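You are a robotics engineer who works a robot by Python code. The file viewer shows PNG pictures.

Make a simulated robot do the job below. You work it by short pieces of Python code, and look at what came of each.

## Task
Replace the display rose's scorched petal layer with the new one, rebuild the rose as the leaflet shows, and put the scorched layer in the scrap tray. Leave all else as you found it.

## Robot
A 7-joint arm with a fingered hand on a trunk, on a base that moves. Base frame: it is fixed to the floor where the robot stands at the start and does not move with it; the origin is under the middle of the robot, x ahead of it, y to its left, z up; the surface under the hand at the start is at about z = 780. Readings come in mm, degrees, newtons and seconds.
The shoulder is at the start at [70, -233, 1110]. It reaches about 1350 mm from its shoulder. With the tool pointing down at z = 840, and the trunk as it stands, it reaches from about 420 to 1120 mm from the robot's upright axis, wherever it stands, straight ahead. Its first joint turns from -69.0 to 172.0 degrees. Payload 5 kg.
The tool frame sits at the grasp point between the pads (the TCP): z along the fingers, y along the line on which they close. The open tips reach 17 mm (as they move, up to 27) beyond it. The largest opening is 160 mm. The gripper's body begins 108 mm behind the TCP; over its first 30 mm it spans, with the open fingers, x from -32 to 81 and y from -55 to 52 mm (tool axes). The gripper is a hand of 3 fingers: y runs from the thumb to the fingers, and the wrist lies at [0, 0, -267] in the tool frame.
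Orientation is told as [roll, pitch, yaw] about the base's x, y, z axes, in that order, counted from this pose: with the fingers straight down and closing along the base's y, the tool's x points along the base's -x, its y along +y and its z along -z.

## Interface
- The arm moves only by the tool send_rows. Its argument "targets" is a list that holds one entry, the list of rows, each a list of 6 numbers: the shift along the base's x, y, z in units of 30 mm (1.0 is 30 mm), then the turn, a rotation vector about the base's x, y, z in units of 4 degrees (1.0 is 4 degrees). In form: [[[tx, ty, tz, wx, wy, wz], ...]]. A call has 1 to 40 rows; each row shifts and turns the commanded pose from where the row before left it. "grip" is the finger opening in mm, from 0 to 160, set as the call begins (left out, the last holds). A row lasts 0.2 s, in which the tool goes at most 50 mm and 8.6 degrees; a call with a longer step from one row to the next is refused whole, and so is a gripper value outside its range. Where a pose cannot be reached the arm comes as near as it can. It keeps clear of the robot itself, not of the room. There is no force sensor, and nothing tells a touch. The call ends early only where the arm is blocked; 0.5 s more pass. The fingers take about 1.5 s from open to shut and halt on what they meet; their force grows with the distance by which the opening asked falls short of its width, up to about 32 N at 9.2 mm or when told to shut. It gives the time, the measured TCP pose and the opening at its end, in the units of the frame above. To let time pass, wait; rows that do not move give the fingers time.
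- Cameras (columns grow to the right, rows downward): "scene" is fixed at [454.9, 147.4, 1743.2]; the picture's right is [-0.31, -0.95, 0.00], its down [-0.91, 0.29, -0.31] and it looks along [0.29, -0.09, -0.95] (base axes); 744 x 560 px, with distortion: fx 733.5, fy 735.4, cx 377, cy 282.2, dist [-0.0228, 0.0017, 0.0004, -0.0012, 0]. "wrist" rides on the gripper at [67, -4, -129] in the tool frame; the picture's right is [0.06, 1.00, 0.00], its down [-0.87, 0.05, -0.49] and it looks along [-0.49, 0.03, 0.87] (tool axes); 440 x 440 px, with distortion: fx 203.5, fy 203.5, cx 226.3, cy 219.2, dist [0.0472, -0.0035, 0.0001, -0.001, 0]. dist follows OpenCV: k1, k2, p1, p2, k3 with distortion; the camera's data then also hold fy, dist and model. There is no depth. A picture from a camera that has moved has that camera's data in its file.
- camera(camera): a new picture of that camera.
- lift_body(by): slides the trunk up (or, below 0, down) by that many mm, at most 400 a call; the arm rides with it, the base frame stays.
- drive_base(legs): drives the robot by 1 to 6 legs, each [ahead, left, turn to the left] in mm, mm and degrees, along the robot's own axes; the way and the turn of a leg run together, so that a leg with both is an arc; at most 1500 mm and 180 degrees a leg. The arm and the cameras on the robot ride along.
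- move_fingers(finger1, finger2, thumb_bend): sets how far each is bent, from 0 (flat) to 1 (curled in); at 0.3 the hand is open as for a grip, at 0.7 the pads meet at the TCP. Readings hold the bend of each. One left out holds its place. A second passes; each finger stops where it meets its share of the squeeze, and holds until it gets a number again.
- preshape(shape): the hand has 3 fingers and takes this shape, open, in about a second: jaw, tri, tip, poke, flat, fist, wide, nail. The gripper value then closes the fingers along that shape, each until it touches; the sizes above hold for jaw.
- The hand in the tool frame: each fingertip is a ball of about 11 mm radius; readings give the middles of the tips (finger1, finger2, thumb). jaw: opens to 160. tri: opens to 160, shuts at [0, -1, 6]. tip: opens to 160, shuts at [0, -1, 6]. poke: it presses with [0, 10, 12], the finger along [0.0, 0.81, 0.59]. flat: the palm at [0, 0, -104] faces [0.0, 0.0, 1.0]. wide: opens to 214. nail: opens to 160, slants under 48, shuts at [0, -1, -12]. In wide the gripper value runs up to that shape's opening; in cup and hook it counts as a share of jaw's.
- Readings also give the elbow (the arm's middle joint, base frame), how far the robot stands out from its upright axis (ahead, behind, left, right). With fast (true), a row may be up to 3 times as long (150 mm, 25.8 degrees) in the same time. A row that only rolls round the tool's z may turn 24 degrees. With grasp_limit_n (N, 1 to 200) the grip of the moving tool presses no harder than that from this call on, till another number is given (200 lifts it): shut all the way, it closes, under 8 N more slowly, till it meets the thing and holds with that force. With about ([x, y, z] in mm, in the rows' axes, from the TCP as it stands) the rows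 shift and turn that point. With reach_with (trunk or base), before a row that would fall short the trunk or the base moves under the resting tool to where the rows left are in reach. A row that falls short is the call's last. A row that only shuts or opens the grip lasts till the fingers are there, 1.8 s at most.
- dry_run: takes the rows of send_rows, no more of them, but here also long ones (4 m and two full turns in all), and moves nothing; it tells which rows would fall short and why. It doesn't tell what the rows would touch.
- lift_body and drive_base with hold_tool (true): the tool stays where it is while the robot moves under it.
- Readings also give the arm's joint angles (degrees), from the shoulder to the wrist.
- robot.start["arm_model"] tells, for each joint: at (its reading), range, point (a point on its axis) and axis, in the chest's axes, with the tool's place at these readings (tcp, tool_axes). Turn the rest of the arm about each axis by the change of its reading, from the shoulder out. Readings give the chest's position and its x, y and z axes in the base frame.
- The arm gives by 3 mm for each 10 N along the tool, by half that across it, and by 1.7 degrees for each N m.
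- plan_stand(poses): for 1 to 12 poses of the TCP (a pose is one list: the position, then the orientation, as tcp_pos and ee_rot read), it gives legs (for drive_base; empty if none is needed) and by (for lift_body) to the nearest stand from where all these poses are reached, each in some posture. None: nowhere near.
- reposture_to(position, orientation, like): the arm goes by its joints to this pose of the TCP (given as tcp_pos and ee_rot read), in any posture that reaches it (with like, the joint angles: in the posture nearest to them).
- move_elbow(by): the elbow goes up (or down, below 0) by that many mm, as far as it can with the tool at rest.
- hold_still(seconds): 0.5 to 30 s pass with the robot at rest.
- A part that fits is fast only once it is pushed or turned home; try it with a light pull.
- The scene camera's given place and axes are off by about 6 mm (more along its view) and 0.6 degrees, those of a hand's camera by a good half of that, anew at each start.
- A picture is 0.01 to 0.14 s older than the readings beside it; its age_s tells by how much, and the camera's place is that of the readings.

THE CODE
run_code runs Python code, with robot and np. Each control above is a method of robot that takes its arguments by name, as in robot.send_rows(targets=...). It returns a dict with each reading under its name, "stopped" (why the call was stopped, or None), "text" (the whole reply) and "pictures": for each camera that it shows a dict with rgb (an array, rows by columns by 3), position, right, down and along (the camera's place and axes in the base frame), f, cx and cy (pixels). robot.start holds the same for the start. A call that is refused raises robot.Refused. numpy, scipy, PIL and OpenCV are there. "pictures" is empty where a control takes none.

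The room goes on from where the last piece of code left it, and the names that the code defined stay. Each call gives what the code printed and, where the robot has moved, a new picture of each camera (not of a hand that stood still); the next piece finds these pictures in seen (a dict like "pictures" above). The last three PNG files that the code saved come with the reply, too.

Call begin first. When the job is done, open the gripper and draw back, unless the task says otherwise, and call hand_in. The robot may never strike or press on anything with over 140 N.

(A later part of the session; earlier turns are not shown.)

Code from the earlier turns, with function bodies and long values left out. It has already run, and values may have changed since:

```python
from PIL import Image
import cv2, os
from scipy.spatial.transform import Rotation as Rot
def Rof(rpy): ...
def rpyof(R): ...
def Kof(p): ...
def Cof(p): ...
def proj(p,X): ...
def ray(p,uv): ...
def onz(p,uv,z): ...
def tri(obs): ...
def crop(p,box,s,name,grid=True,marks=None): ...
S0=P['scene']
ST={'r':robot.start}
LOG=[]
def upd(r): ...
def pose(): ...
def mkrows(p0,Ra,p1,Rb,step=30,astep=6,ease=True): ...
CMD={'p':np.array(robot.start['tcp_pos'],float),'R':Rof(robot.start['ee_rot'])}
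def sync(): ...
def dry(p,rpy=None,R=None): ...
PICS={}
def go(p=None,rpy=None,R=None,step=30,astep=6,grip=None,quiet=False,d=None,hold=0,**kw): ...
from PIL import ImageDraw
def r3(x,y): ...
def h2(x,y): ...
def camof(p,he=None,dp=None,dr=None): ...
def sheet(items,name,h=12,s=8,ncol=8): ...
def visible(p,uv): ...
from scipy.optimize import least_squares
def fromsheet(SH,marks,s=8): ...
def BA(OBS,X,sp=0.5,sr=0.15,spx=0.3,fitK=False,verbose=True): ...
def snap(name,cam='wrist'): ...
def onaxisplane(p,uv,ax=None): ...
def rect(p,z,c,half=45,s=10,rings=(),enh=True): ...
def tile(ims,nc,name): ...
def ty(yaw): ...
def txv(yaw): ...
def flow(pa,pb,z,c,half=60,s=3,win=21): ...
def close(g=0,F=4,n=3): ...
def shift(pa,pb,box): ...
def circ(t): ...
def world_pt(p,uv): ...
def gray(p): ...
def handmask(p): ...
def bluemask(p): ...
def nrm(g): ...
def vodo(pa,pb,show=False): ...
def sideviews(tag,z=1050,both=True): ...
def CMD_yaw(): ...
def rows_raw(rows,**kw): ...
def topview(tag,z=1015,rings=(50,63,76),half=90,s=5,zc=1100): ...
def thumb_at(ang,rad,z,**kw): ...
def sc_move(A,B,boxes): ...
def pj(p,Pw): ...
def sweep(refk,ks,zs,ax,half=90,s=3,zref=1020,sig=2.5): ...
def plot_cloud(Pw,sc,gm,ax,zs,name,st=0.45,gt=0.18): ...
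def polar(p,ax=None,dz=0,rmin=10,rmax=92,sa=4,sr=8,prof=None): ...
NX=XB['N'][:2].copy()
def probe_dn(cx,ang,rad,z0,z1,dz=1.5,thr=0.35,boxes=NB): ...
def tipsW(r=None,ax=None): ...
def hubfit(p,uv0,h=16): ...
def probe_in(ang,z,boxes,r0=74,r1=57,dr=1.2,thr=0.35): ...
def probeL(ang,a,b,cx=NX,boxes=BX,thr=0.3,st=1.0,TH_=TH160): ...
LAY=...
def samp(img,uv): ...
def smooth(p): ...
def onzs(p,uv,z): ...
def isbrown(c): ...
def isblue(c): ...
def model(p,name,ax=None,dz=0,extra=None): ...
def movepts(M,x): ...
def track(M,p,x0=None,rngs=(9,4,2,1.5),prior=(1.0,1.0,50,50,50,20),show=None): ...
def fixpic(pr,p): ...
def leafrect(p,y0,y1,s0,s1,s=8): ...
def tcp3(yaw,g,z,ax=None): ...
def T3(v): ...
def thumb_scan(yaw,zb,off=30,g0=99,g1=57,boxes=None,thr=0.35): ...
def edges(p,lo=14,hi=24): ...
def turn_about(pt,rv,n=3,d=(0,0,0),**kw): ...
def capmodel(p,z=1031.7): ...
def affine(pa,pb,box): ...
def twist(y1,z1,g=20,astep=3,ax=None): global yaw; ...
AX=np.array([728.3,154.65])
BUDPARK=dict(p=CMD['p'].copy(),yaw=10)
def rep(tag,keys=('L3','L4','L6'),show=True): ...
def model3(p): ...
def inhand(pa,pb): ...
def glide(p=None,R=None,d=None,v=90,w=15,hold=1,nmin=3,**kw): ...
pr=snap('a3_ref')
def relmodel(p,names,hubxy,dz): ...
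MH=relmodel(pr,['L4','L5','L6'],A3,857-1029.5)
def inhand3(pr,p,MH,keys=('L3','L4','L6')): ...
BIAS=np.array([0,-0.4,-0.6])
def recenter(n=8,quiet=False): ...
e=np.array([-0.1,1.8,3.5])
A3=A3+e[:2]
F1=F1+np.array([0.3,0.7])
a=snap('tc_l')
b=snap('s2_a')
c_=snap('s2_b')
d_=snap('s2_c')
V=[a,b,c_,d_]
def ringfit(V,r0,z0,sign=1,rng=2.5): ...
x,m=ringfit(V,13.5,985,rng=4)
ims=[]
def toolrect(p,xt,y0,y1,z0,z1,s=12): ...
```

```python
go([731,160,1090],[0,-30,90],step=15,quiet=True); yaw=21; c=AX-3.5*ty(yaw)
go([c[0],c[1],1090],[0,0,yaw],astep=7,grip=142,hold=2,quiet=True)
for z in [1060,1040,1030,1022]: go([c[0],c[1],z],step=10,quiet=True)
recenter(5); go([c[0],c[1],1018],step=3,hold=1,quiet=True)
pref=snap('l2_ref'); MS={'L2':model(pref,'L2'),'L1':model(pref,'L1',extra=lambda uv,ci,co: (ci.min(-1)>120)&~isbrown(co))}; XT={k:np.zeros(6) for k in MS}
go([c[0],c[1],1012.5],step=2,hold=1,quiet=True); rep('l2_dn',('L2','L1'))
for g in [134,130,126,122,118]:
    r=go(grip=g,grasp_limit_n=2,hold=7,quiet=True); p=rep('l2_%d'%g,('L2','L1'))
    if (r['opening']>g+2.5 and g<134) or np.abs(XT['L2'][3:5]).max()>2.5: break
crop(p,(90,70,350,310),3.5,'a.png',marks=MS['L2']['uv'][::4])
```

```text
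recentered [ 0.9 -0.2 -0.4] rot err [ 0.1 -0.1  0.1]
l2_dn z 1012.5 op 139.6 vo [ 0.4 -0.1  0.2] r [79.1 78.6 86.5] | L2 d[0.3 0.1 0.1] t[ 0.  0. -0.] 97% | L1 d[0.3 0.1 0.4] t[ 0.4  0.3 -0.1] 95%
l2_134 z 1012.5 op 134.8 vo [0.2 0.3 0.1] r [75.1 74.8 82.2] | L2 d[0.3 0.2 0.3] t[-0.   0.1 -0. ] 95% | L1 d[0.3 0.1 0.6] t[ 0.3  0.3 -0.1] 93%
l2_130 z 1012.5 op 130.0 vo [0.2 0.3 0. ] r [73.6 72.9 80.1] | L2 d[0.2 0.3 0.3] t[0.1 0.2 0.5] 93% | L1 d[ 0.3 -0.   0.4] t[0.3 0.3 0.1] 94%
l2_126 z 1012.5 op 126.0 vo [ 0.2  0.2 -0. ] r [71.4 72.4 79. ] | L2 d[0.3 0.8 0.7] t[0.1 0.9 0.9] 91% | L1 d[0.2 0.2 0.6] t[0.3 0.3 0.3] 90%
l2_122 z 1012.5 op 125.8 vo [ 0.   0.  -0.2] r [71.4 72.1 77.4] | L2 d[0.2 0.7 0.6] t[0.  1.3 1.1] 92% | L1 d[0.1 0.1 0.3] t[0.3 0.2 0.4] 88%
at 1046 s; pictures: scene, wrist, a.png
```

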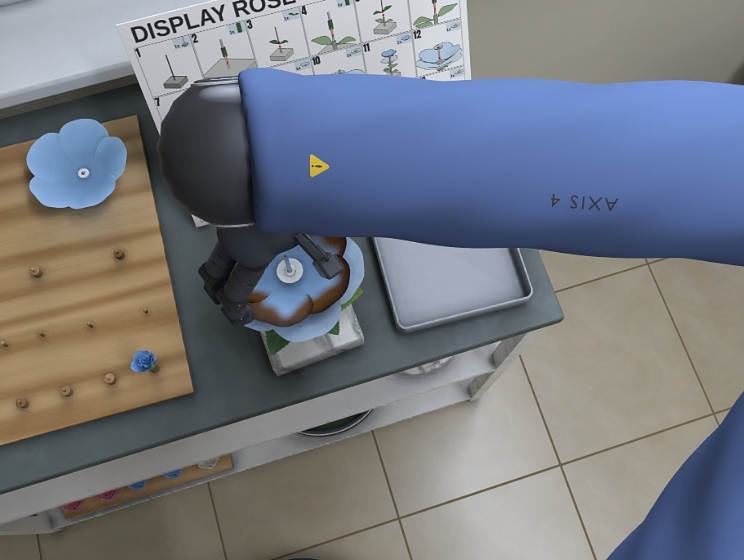

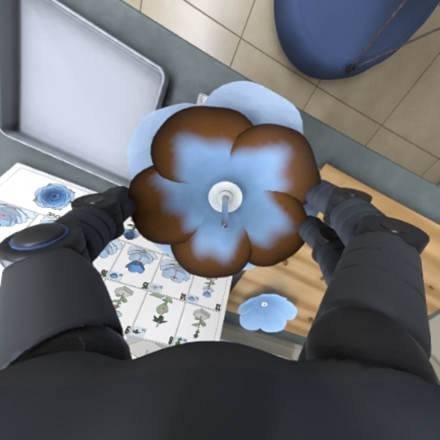

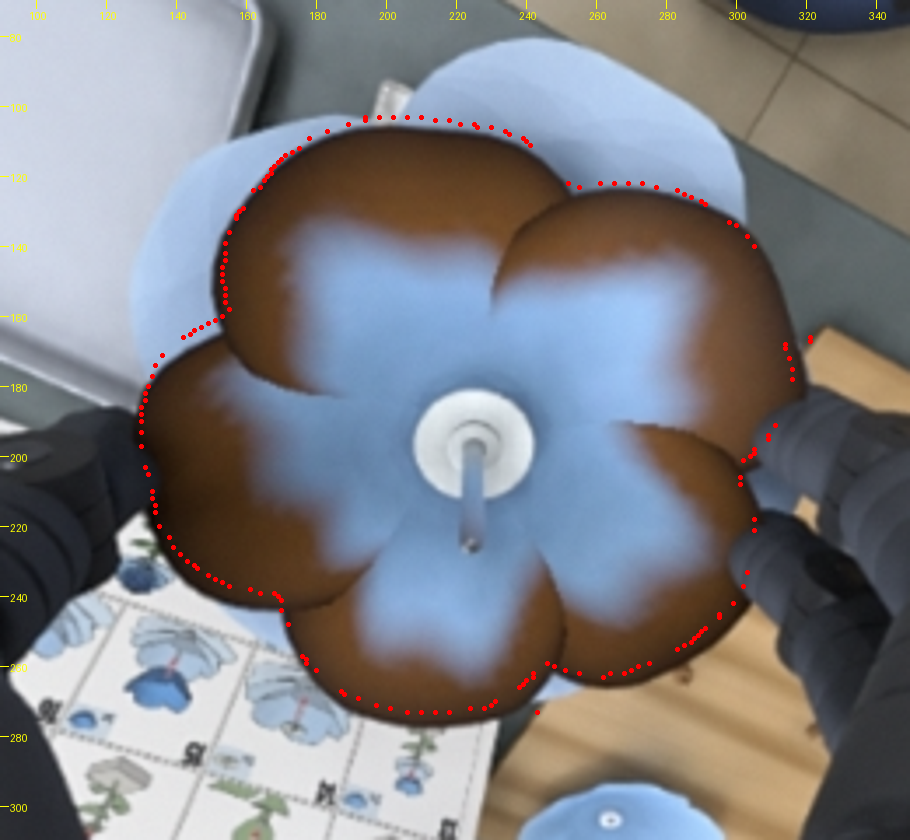

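```python
go(grip=120,grasp_limit_n=2.8,hold=5,quiet=True); rep('l2_g',('L2','L1'))
Rz=Rot.from_euler('z',yaw,degrees=True)
for i,dz in enumerate([3,12,20,20,18]):
    go(d=[0,0,dz],step=1 if i==0 else 2.5,quiet=True); XT['L2'][2]+=dz; p=rep('l2_l%d'%i,('L2',))
    t=Rz.inv().apply(XT['L2'][3:])
    if i==0 and np.abs(t[:2]).max()>0.8: turn_about(np.r_[AX,982],-Rz.apply([t[0],t[1],0]),2); XT['L2'][3:5]=0; rep('l2_lev',('L2',))
    if np.abs(t[:2]).max()>4 or abs(XT['L2'][2]-(CMD['p'][2]-1012.5))>3: print('stop'); break
print([l[2] for l in LOG[-5:]])
crop(p,(90,70,350,310),3.5,'a.png')
```

```text
l2_g z 1012.5 op 123.7 vo [ 0.4  0.4 -0. ] r [69.4 72.3 77.4] | L2 d[0.7 0.9 1.1] t[0.1 1.1 1.1] 92% | L1 d[0.4 0.3 0.4] t[0.4 0.3 0.2] 86%
l2_l0 z 1015.5 op 123.7 vo [ 0.7 -0.3 -0.5] r [69.4 72.3 77.4] | L2 d[0.8 0.2 3.6] t[0.1 1.3 1.1] 91%
l2_lev z 1015.5 op 123.7 vo [ 0.3  0.1 -0.3] r [69.6 72.2 77.3] | L2 d[0.7 0.4 3.8] t[-0.4 -0.3  1.2] 92%
l2_l1 z 1027.5 op 123.7 vo [-1.  -0.7 -0.1] r [69.6 72.2 77.3] | L2 d[-0.5 -0.3 16. ] t[-0.2 -0.6  1.3] 91%
l2_l2 z 1047.5 op 123.9 vo [-0.7 -1.3 -0.3] r [71.5 72.2 77.3] | L2 d[-0.4 -0.7 35.9] t[-0.2  0.   1.3] 92%
l2_l3 z 1067.5 op 123.9 vo [ 0.4  0.2 -0.2] r [71.5 72.2 77.3] | L2 d[ 1.   0.7 56.1] t[-0.2 -0.4  1.2] 92%
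l2_l4 z 1085.5 op 123.9 vo [-1.4  0.5  1. ] r [71.5 72.2 77.3] | L2 d[-0.6  0.9 75.3] t[-0.3 -0.6  1.4] 92%
[array([0. , 0.4, 0.1]), array([-0.1, -0.3, -0.8]), array([ 0.6, -0.1,  0.6]), array([ 0.4, -0.3, -1.3]), array([0.1, 1.1, 0.3])]
at 1056 s; pictures: scene, wrist, a.png
```

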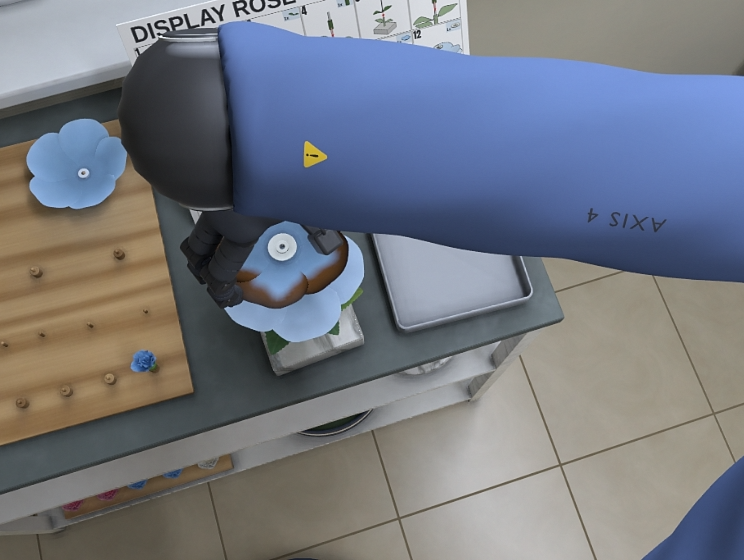

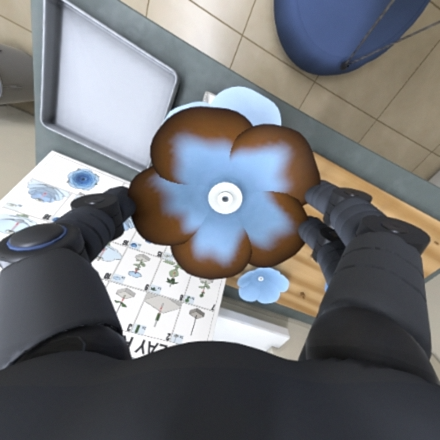

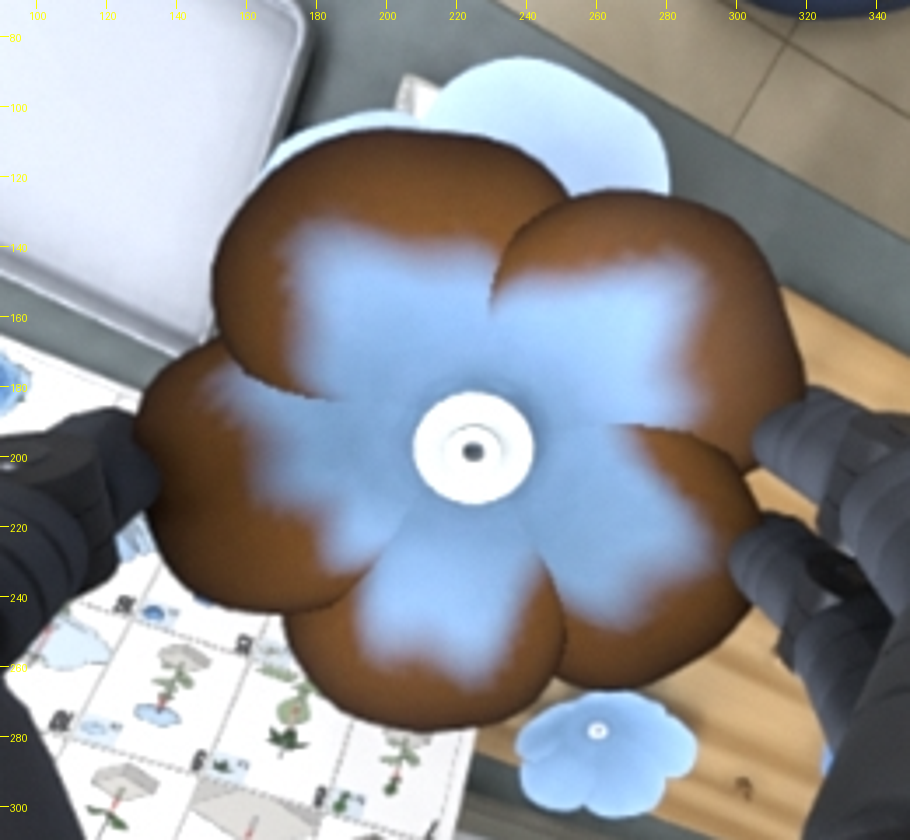

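```python
HUBOFF=CMD['p'][:2]-AX-Rz.apply([0.1,0.3,0])[:2]; pl2=snap('l2_off')
F3=np.array([726.9,479.8]); off=-95*txv(yaw)
glide(np.r_[CMD['p'][:2],1125],v=100); glide(np.r_[F3+HUBOFF+off,1125],v=130); glide(np.r_[F3+HUBOFF+off,895],v=130)
V=[]
for z in [890,886,882,878]: go(np.r_[F3+HUBOFF+off,z],step=2,quiet=True); V.append(snap('sight_F3_%d'%z))
e=np.mean([l[2] for l in LOG[-4:]],0)-BIAS; print('drift',e)
ims=[]
for p in V[::3]:
    uv=proj(p,np.array([np.r_[F3,z_] for z_ in (787,800,807)])); u,v=uv[1].astype(int); ims.append(crop(p,(u-20,v-20,u+20,v+20),16,None,marks=uv)); print(uv)
tile(ims,2,'a.png'); print(shift(pl2,p,(205,178,245,216)))
```

```text
drift [-0.5 -0.5  0.5]
[[231.8  67.7]
 [232.1  65.9]
 [232.3  64.9]]
[[232.1  66.1]
 [232.5  64.1]
 [232.7  62.9]]
[-0.   0.2  1. ]
at 1069 s; pictures: scene, wrist, a.png
```

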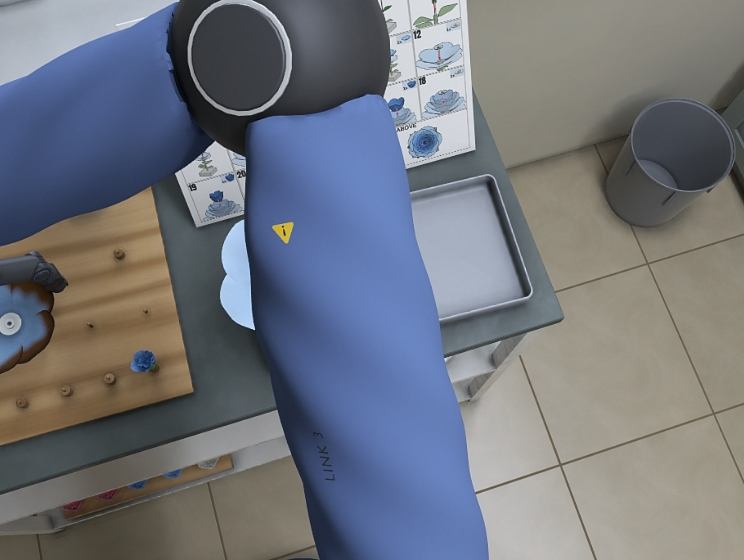

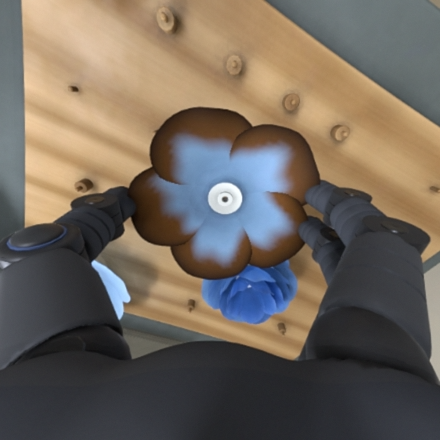

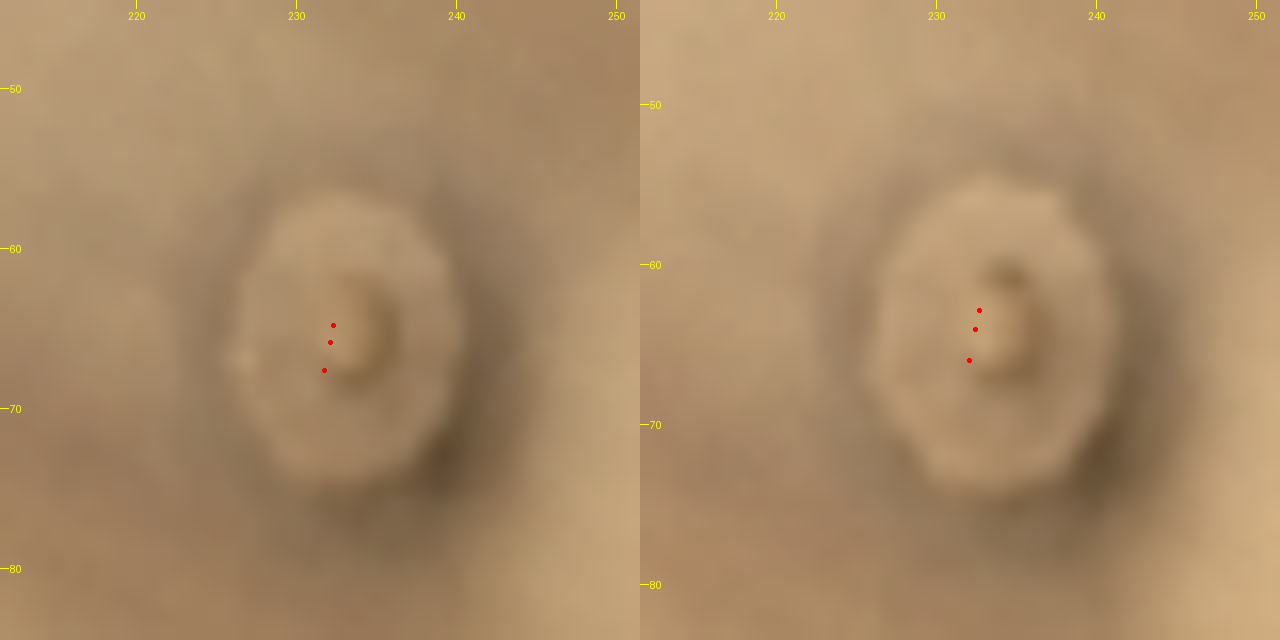

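```python
F3=F3+1.2*ty(yaw)
glide(np.r_[F3+HUBOFF,862]); glide(np.r_[F3+HUBOFF,847],v=25); pr=snap('f3_ref')
MH={'L2':model(pr,'L2',F3,847-1011.5)}; SB=(205,178,245,216)
for z in [843,841,839.5,838,836.5,835,834,833,832,831,830]:
    go(np.r_[F3+HUBOFF,z],step=0.8,quiet=True); p=snap('f3_%g'%z); o=inhand3(pr,p,MH,('L2',))
    print(z,ST['r']['opening'],LOG[-1][2],o['L2'],shift(pr,p,SB))
    if o['L2'][2]>0.5 or np.abs(o['L2'][3:5]).max()>2: break
crop(p,(180,155,270,245),8,'a.png')
```

```text
843 123.8 [-0.5  0.8  0.7] [ 0. -0. -0. -0. -0.  0.] [ 0. -0.  1.]
841 123.8 [-0.2  0.5 -0.6] [-0. -0. -0. -0.  0. -0.] [ 0. -0.  1.]
839.5 123.8 [0.8 0.3 1.2] [-0. -0. -0. -0.  0.  0.] [ 0. -0.  1.]
838 123.8 [ 0.2 -0.6 -1.6] [-0.1  0.1  0.  -0.   0.3  0. ] [ 0.2 -0.1  1. ]
836.5 123.8 [ 0.4 -0.7 -1.2] [-0.3  0.3  0.   0.1  0.8  0.1] [ 0.4 -0.2  1. ]
835 123.8 [-0.2  0.1 -1.5] [ 0.1  0.3 -0.1  0.1  0.2  0.1] [0.4 0.1 1. ]
834 123.8 [ 0.4  1.2 -0.1] [ 0.1  0.3 -0.   0.1  0.2  0.1] [0.5 0.1 1. ]
833 123.8 [0.3 0.9 0.5] [-0.   0.4  0.4 -0.   0.4  0.1] [0.5 0.2 1. ]
832 123.8 [-0.  -0.9  0.1] [-0.2  0.4  1.  -0.2  0.7  0.2] [0.6 0.3 1. ]
at 1080 s; pictures: scene, wrist, a.png
```

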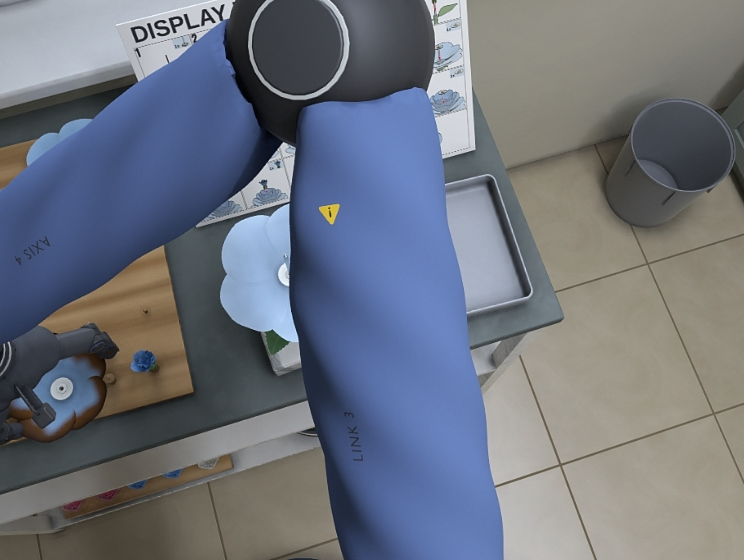

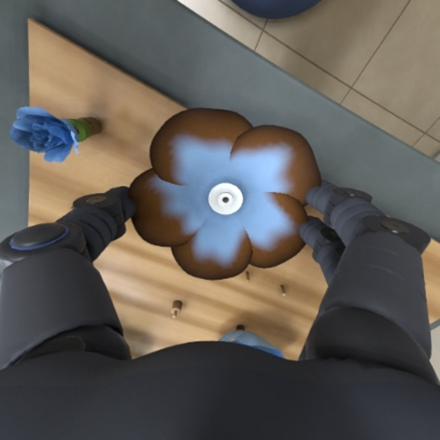

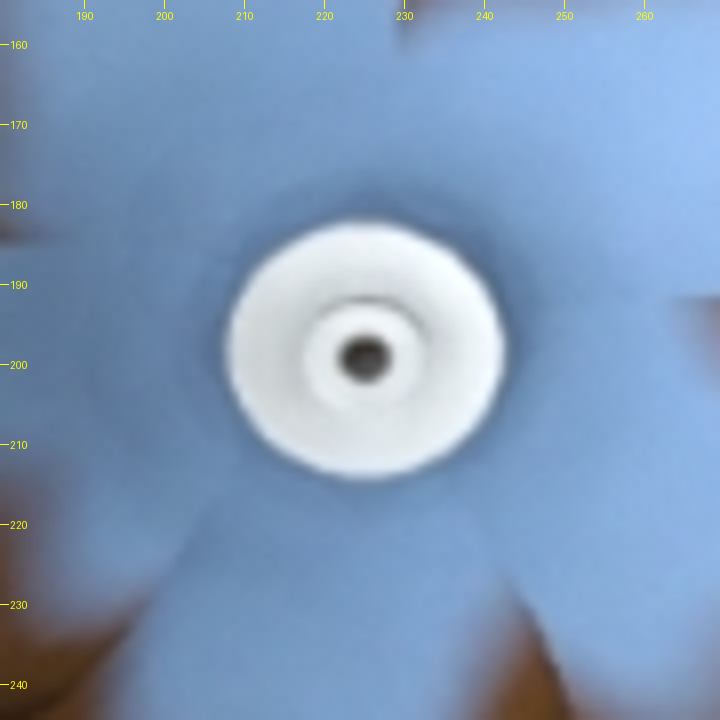

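```python
go(d=[0,0,1],step=1,quiet=True)
go(grip=130,hold=4,quiet=True); go(grip=142,grasp_limit_n=200,hold=3,quiet=True); p=snap('f3_open'); print(inhand3(pr,p,MH,('L2',)))
L2PARK=dict(p=CMD['p'].copy(),R=CMD['R'].copy(),pic=p,MH=MH,pr=pr,F3=F3.copy())
go(d=[0,0,35],step=7,quiet=True); go([CMD['p'][0],CMD['p'][1],1110],step=35,quiet=True)
go([790,155,1110],[0,0,0],step=40,grip=160,hold=1,quiet=True); a=snap('tc_m'); s=snap('sc_m','scene')
polar(a,prof=[(10,972),(68,983),(81,989),(95,989)],rmin=40).save('a.png')
tile([crop(p,(200,195,380,385),4,None) for p in (S0 if isinstance(S0,dict) else dict(rgb=S0),s)],2,'b.png')
```

```text
{'L2': array([-0.8,  0.9,  1.2,  0.1,  0.3,  0.8])}
at 1090 s; pictures: scene, wrist, a.png, b.png
```

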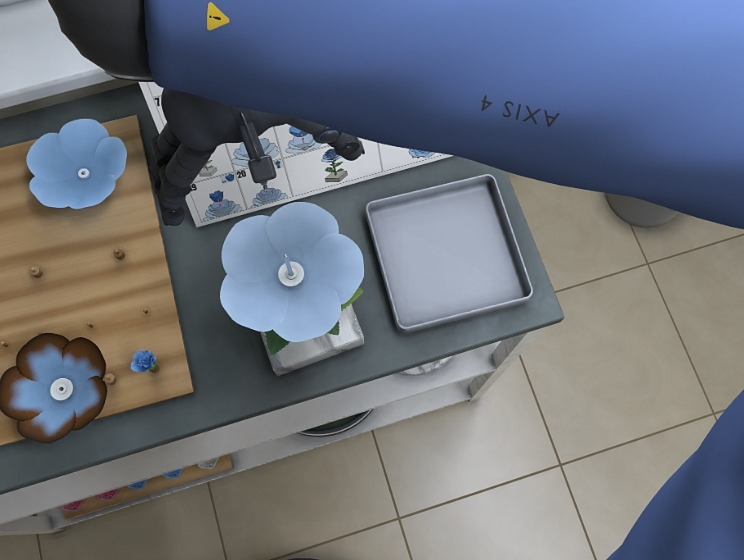

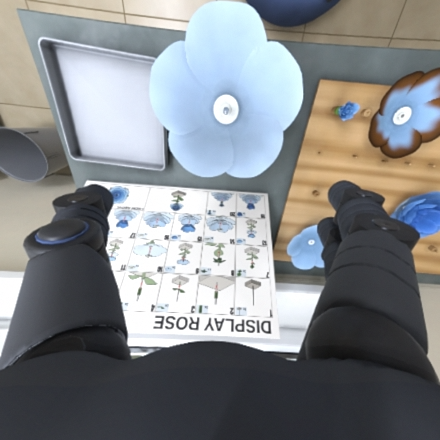

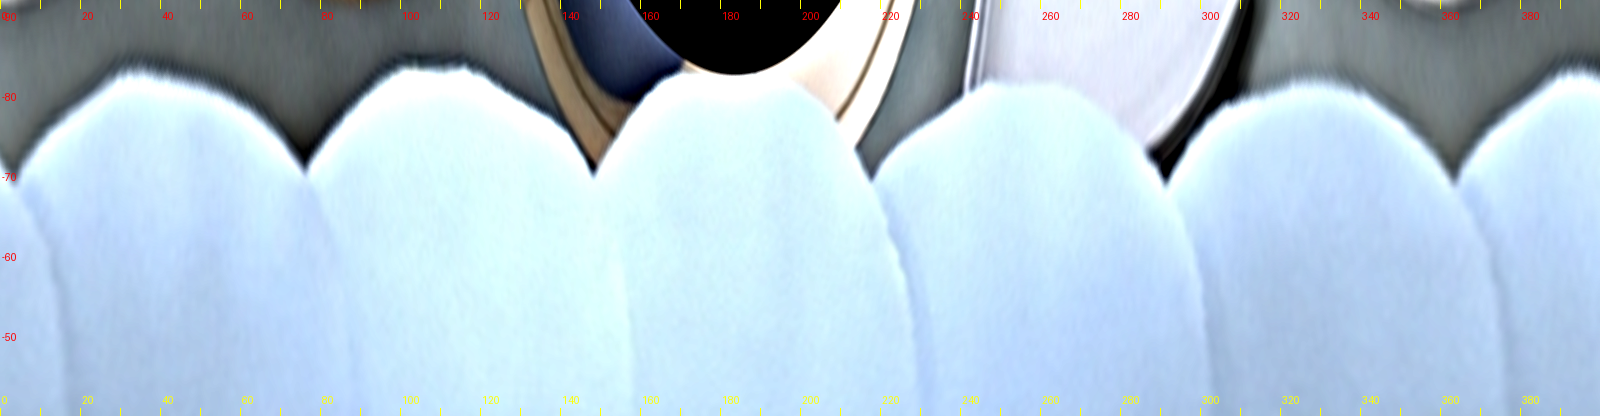

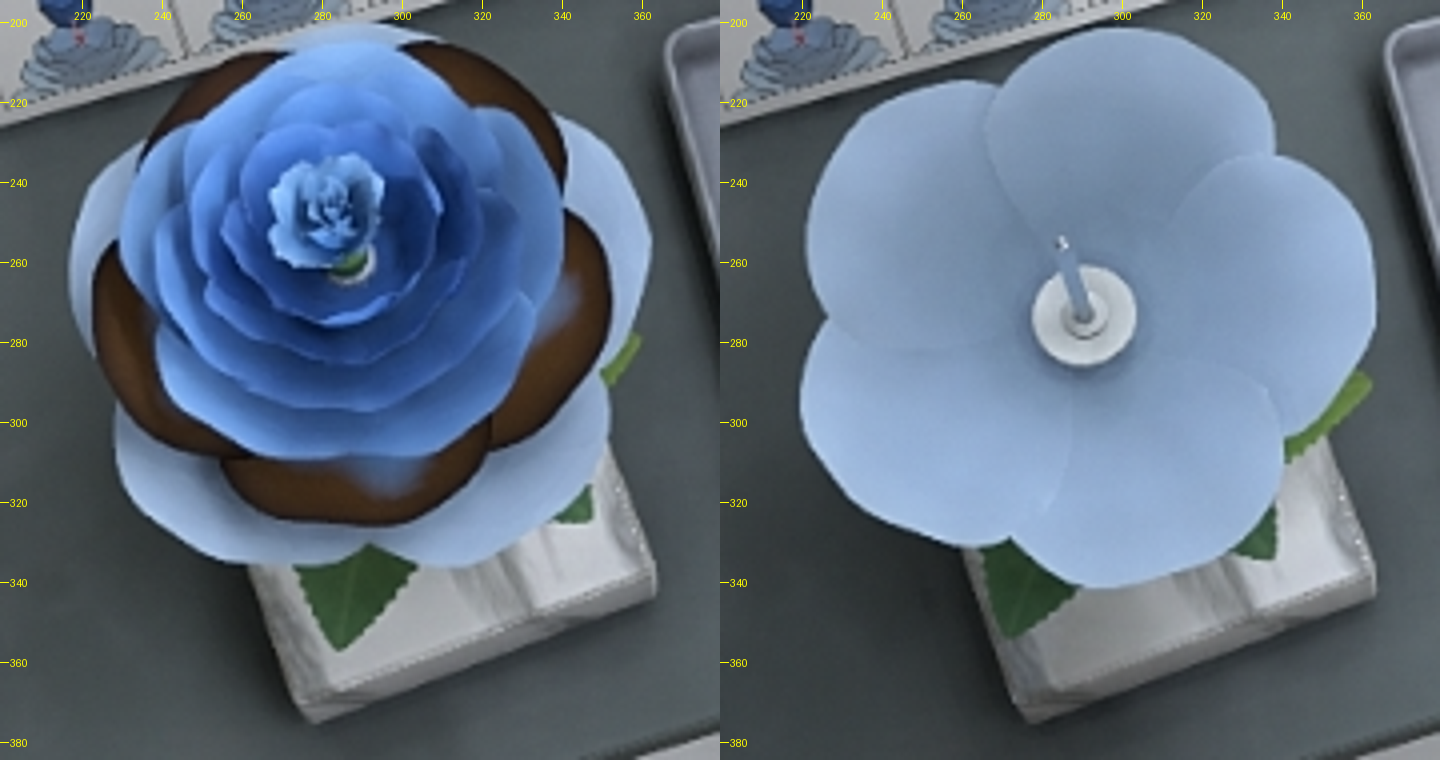

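```python
yaw=-10
go(tcp3(yaw,36,1075),[0,0,yaw],grip=36,hold=6,quiet=True)
for z in [1050,1030,1015,1008]: go(tcp3(yaw,36,z),step=8,quiet=True)
recenter(5); go(tcp3(yaw,36,1004),step=3,hold=1,quiet=True); pref=snap('l1_ref'); sref=snap('l1_sref','scene')
MS={'L1':model(pref,'L1',extra=lambda uv,ci,co: (ci.min(-1)>110)&(~isblue(co)))}; XT={'L1':np.zeros(6)}
for z in np.arange(1002,988,-1.0):
    go(tcp3(yaw,36,z),step=1,quiet=True); p=rep('l1_p',('L1',)); e=vodo(pref,p)[0]
    if e[2]>0.9 or np.abs(XT['L1'][3:5]).max()>3.5: break
crop(p,(90,70,350,310),3.5,'a.png',marks=MS['L1']['uv'][::4])
```

```text
recentered [ 0.5  0.1 -0.2] rot err [-0.4 -0.1  0. ]
l1_p z 1002.0 op 36.0 vo [-0.1  0.   0.2] r [30.  31.2 31. ] | L1 d[-0.1 -0.1 -0.2] t[0.2 0.2 0. ] 92%
l1_p z 1001.0 op 36.0 vo [-0.1 -0.5 -0.8] r [30.  31.2 31. ] | L1 d[ 0.1 -0.1 -0.1] t[-0.2  0.1  0.1] 92%
l1_p z 1000.0 op 36.0 vo [-0.5 -0.2  0. ] r [30.  31.2 31. ] | L1 d[ 0.  -0.  -0.2] t[-0.  0.  0.] 88%
l1_p z 999.0 op 36.0 vo [-0.4 -0.2  0.4] r [30.  31.2 31. ] | L1 d[-0.  -0.1 -0.1] t[0.  0.1 0. ] 85%
l1_p z 998.0 op 36.0 vo [-0.7 -0.7  0.2] r [30.  31.2 31. ] | L1 d[ 0.  -0.1 -0.1] t[ 0.1 -0.2  0.1] 86%
l1_p z 997.0 op 36.0 vo [-0.  -0.4 -0.9] r [30.  31.2 31. ] | L1 d[ 0.2 -0.2 -0.1] t[ 0.1 -0.1  0.1] 85%
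l1_p z 996.0 op 36.0 vo [-0.5 -0.4 -0.2] r [30.  31.2 31. ] | L1 d[ 0.2 -0.4 -0.1] t[0.4 0.2 0. ] 84%
l1_p z 995.0 op 36.0 vo [-0.3 -0.4 -0.4] r [30.  31.2 31. ] | L1 d[ 0.4 -0.8  0.2] t[ 1.7 -0.9  0.2] 86%
l1_p z 994.0 op 36.0 vo [-0.8 -0.2  0.2] r [30.  31.2 31. ] | L1 d[-0.1 -0.7 -0.1] t[ 1.7 -0.7  0.4] 86%
l1_p z 993.0 op 35.5 vo [-0.7 -0.2  1.1] r [30.  31.2 30.3] | L1 d[-0.  -0.8 -0.2] t[ 1.4 -0.4  0.6] 83%
at 1103 s; pictures: scene, wrist, a.png
```

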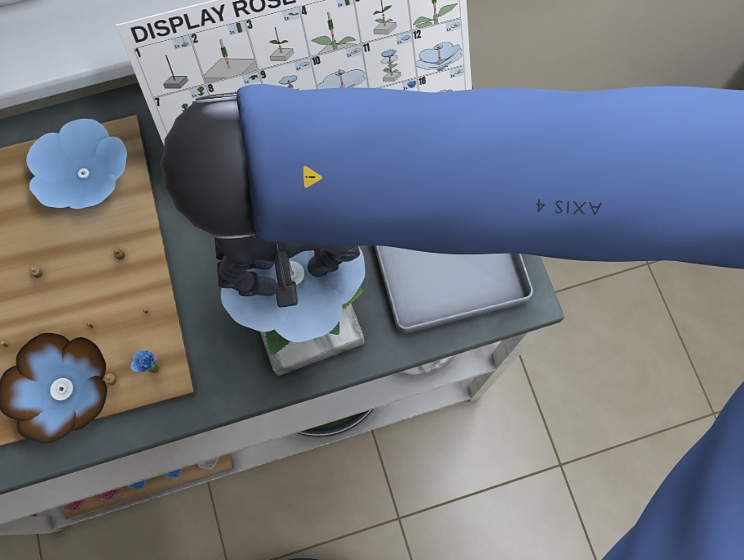

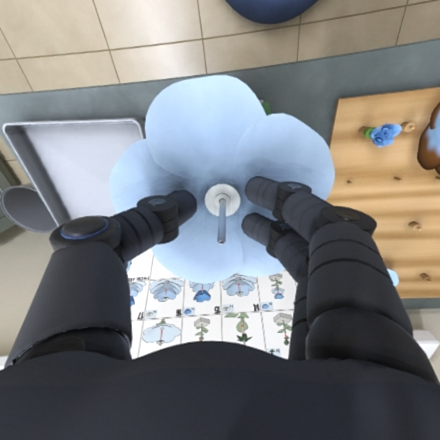

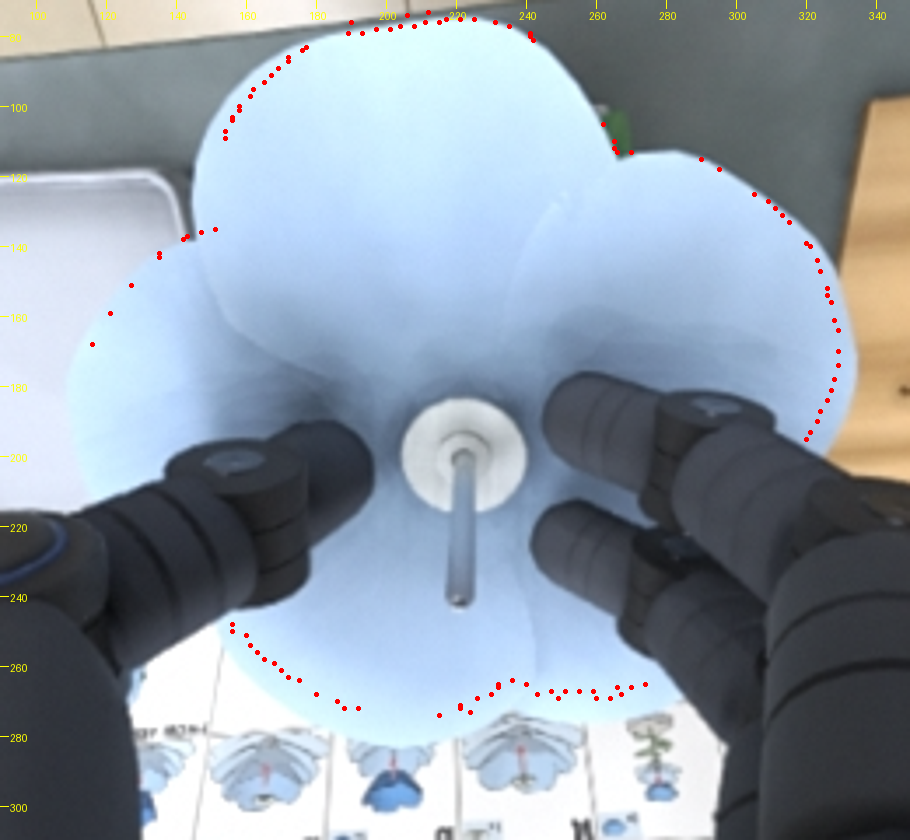

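```python
twist(4,993.2,g=36,astep=1.5); XT['L1'][5]+=14; rep('l1_t',('L1',))
go(d=[0,0,8],step=2,quiet=True); rep('l1_u',('L1',)); go(d=[0,0,60],step=15,quiet=True)
go([790,155,1110],[0,0,0],step=20,grip=150,hold=3,quiet=True); a=snap('tc_n'); s=snap('sc_n','scene')
polar(a,prof=[(10,972),(68,983),(81,989),(95,989)],rmin=60).save('a.png')
tile([crop(p,(200,195,380,385),4,None) for p in (S0 if isinstance(S0,dict) else dict(rgb=S0),s)],2,'b.png')
```

```text
l1_t z 993.2 op 36.0 vo [ 0.  -0.2 -0.1] r [30.9 31.2 31.4] | L1 d[ 1.  -1.  -0.9] t[ 1.3 -1.3 14.1] 73%
l1_u z 1001.2 op 34.4 vo [-0.7  0.2 -1.8] r [31.  31.2 31.4] | L1 d[ 0.9  0.1 -0.8] t[ 0.3 -0.1 14.1] 68%
at 1109 s; pictures: scene, wrist, a.png, b.png
```

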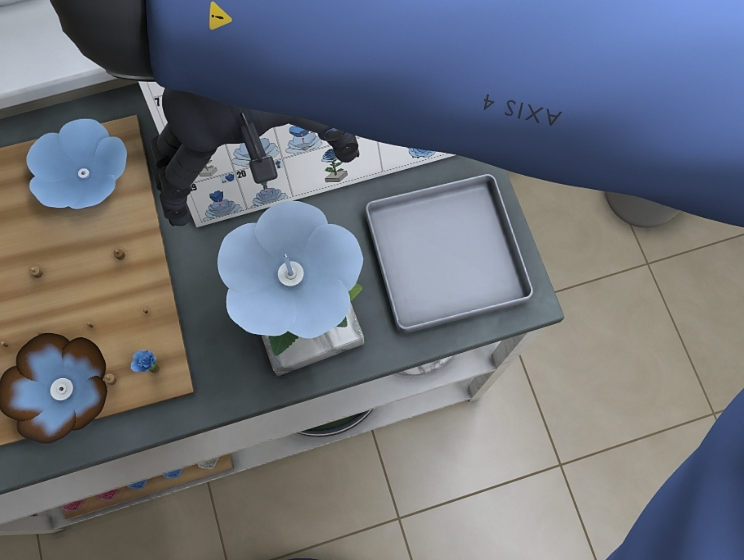

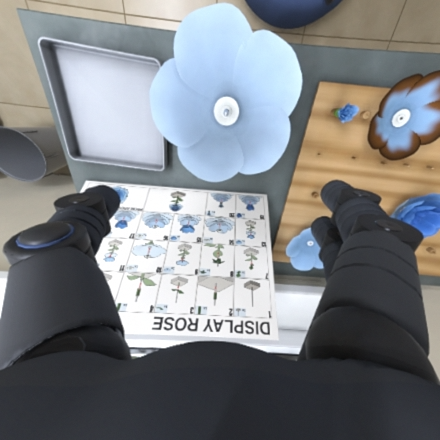

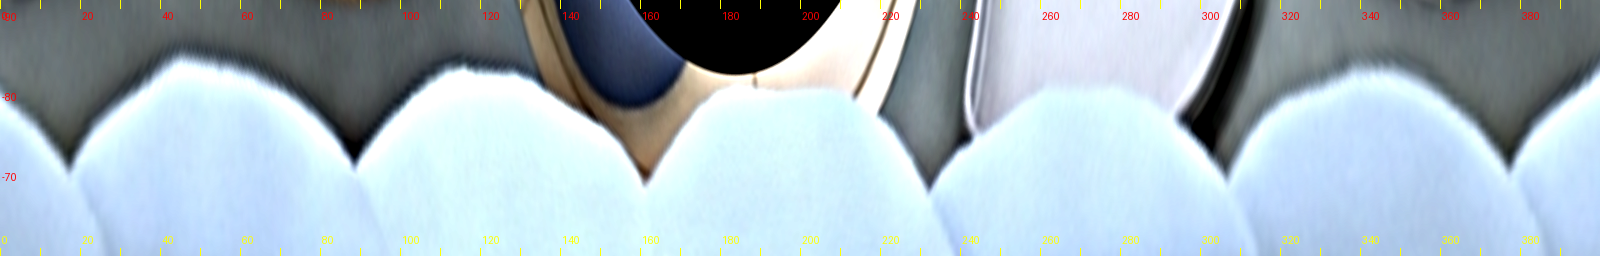

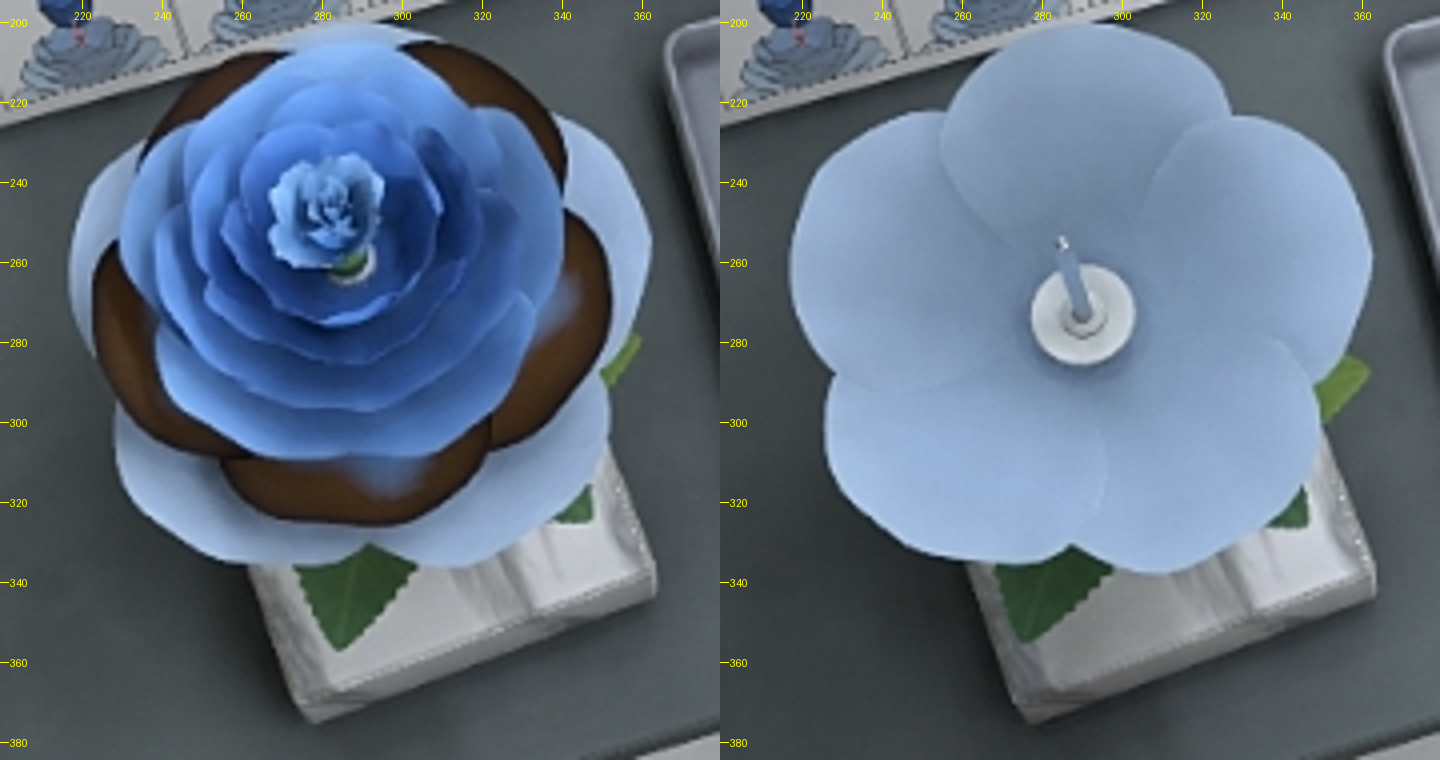

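```python
go([900,300,1130],[0,0,-2],step=40,quiet=True); go([NX[0]+62,NX[1],1130],step=40,quiet=True)
for z in [1000,950,940,935]: go([NX[0]+62,NX[1],z],step=35,quiet=True)
recenter(5); go([NX[0]+62,NX[1],933],hold=1,quiet=True); a=snap('N_top')
uv=proj(a,np.array([np.r_[NX,806]]))[0]; c_,w=hubfit(a,uv); print(onz(a,c_,806),w)
polar(a,ax=NX,prof=[(10,806),(58,827),(71,835),(95,835)],rmin=40).save('a.png')
```

```text
recentered [-0.9 -0.1 -0.7] rot err [-0.1  0.   0.3]
[1023.2  397.3  806. ] [13.2 15.1]
at 1118 s; pictures: scene, wrist, a.png
```

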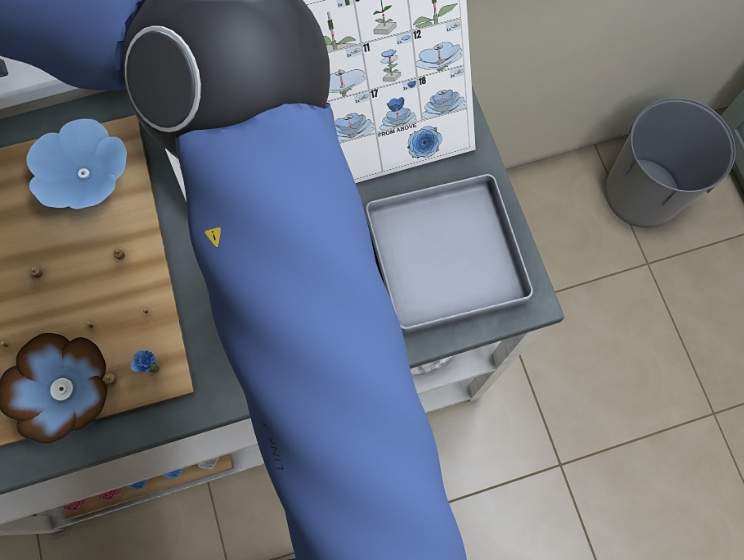

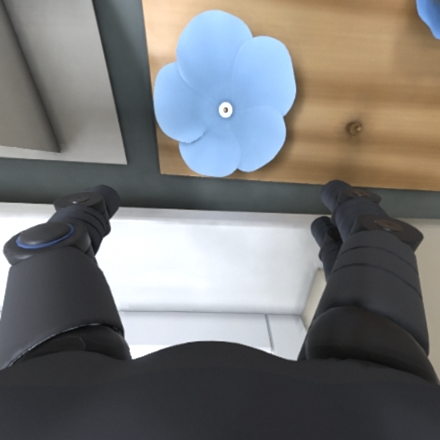

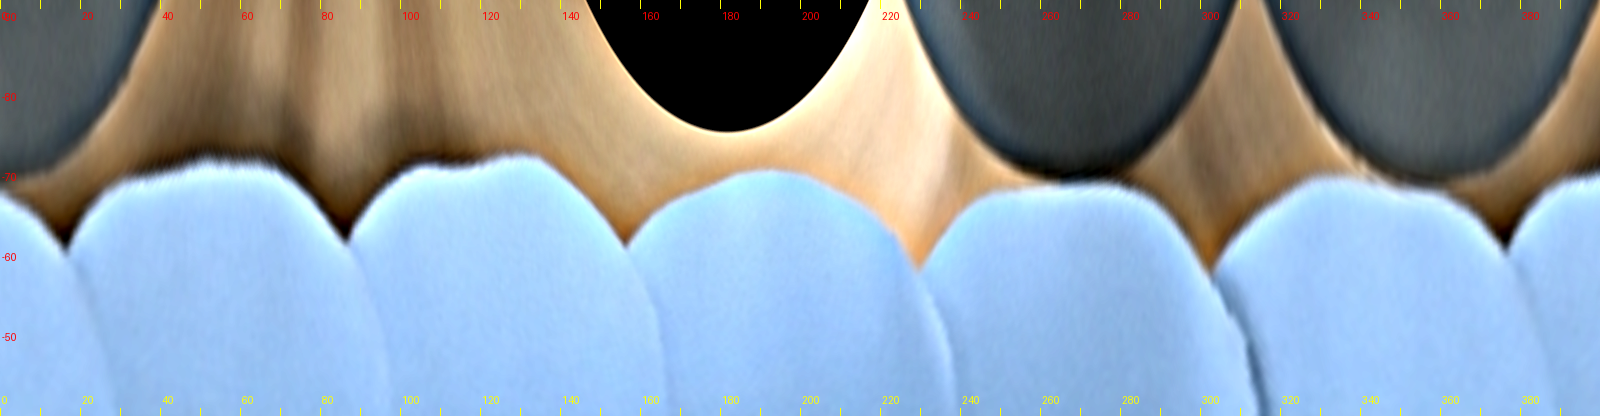

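```python
NX=np.array([1023.3,397.0]); yaw=-3.5; c=NX-3.5*ty(yaw)
go([c[0],c[1],900],[0,0,yaw],grip=144,step=20,hold=1,quiet=True)
for z in [870,855,846]: go([c[0],c[1],z],step=8,quiet=True)
go([c[0],c[1],840],step=3,hold=1,quiet=True)
pref=snap('N_ref'); DZN=834-1012.5
uv=proj(pref,np.array([np.r_[NX,806]]))[0]; c_,w=hubfit(pref,uv); print('hub',onz(pref,c_,806),c_,[l[2] for l in LOG[-4:]])
LAY['N']=LAY['L2']
MS={'N':model(pref,'N',NX,DZN,extra=lambda uv,ci,co: ~isblue(co))}; XT={'N':np.zeros(6)}
def tipsW(r=None,ax=None):
    ax=CUR['ax'] if ax is None else ax
    r=r or ST['r']; t=np.array(r['fingertips']); Wp=CMD['p']+t@CMD['R'].T
    d=Wp[:,:2]-ax; return np.c_[np.degrees(np.arctan2(d[:,1],d[:,0]))%360,np.hypot(d[:,0],d[:,1]),Wp[:,2]]
CUR={'ax':NX}
go([c[0],c[1],834],step=2,hold=1,quiet=True); rep('N_dn',('N',))
for g in [137,133,129,125,121]:
    r=go(grip=g,grasp_limit_n=2,hold=7,quiet=True); p=rep('N_%d'%g,('N',))
    if (r['opening']>g+2.5 and g<134) or np.abs(XT['N'][3:5]).max()>2.5: break
crop(p,(90,70,350,310),3.5,'a.png',marks=MS['N']['uv'][::4])
```

```text
hub [1022.3  397.2  806. ] [225.2 192.4] [array([-0.2,  0.5, -0.6]), array([-1.3, -1.1, -0.6]), array([-0.4, -0.6, -0.8]), array([ 0.5, -0.5, -0.7])]
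N_dn z 834.0 op 141.7 vo [-0.6  0.5  0.1] r [80.8 81.5 87.7] | N d[0.  0.1 0.2] t[-0.1  0.   0.1] 100%
N_137 z 834.0 op 138.3 vo [-0.5  0.3 -0.6] r [77.1 77.2 84.5] | N d[0.  0.1 0.1] t[-0.1  0.1  0.1] 99%
N_133 z 834.0 op 133.5 vo [-0.3 -0.  -1.2] r [74.5 74.8 81.9] | N d[ 0.1 -0.1 -0.5] t[0.1 0.3 0.1] 95%
N_129 z 834.0 op 129.3 vo [-0.3 -0.2 -1.3] r [73.2 72.  79.7] | N d[ 0.  -0.1 -0.4] t[-0.8  0.3  0.3] 94%
N_125 z 834.0 op 127.4 vo [-0.3  0.1 -1.1] r [72.2 72.1 80.2] | N d[ 0.1 -0.  -0. ] t[-1.3  0.6  0.5] 94%
N_121 z 834.0 op 127.4 vo [-0.3  0.1 -1.1] r [72.2 72.1 80.2] | N d[ 0.1  0.  -0. ] t[-1.3  0.6  0.5] 94%
at 1134 s; pictures: scene, wrist, a.png
```

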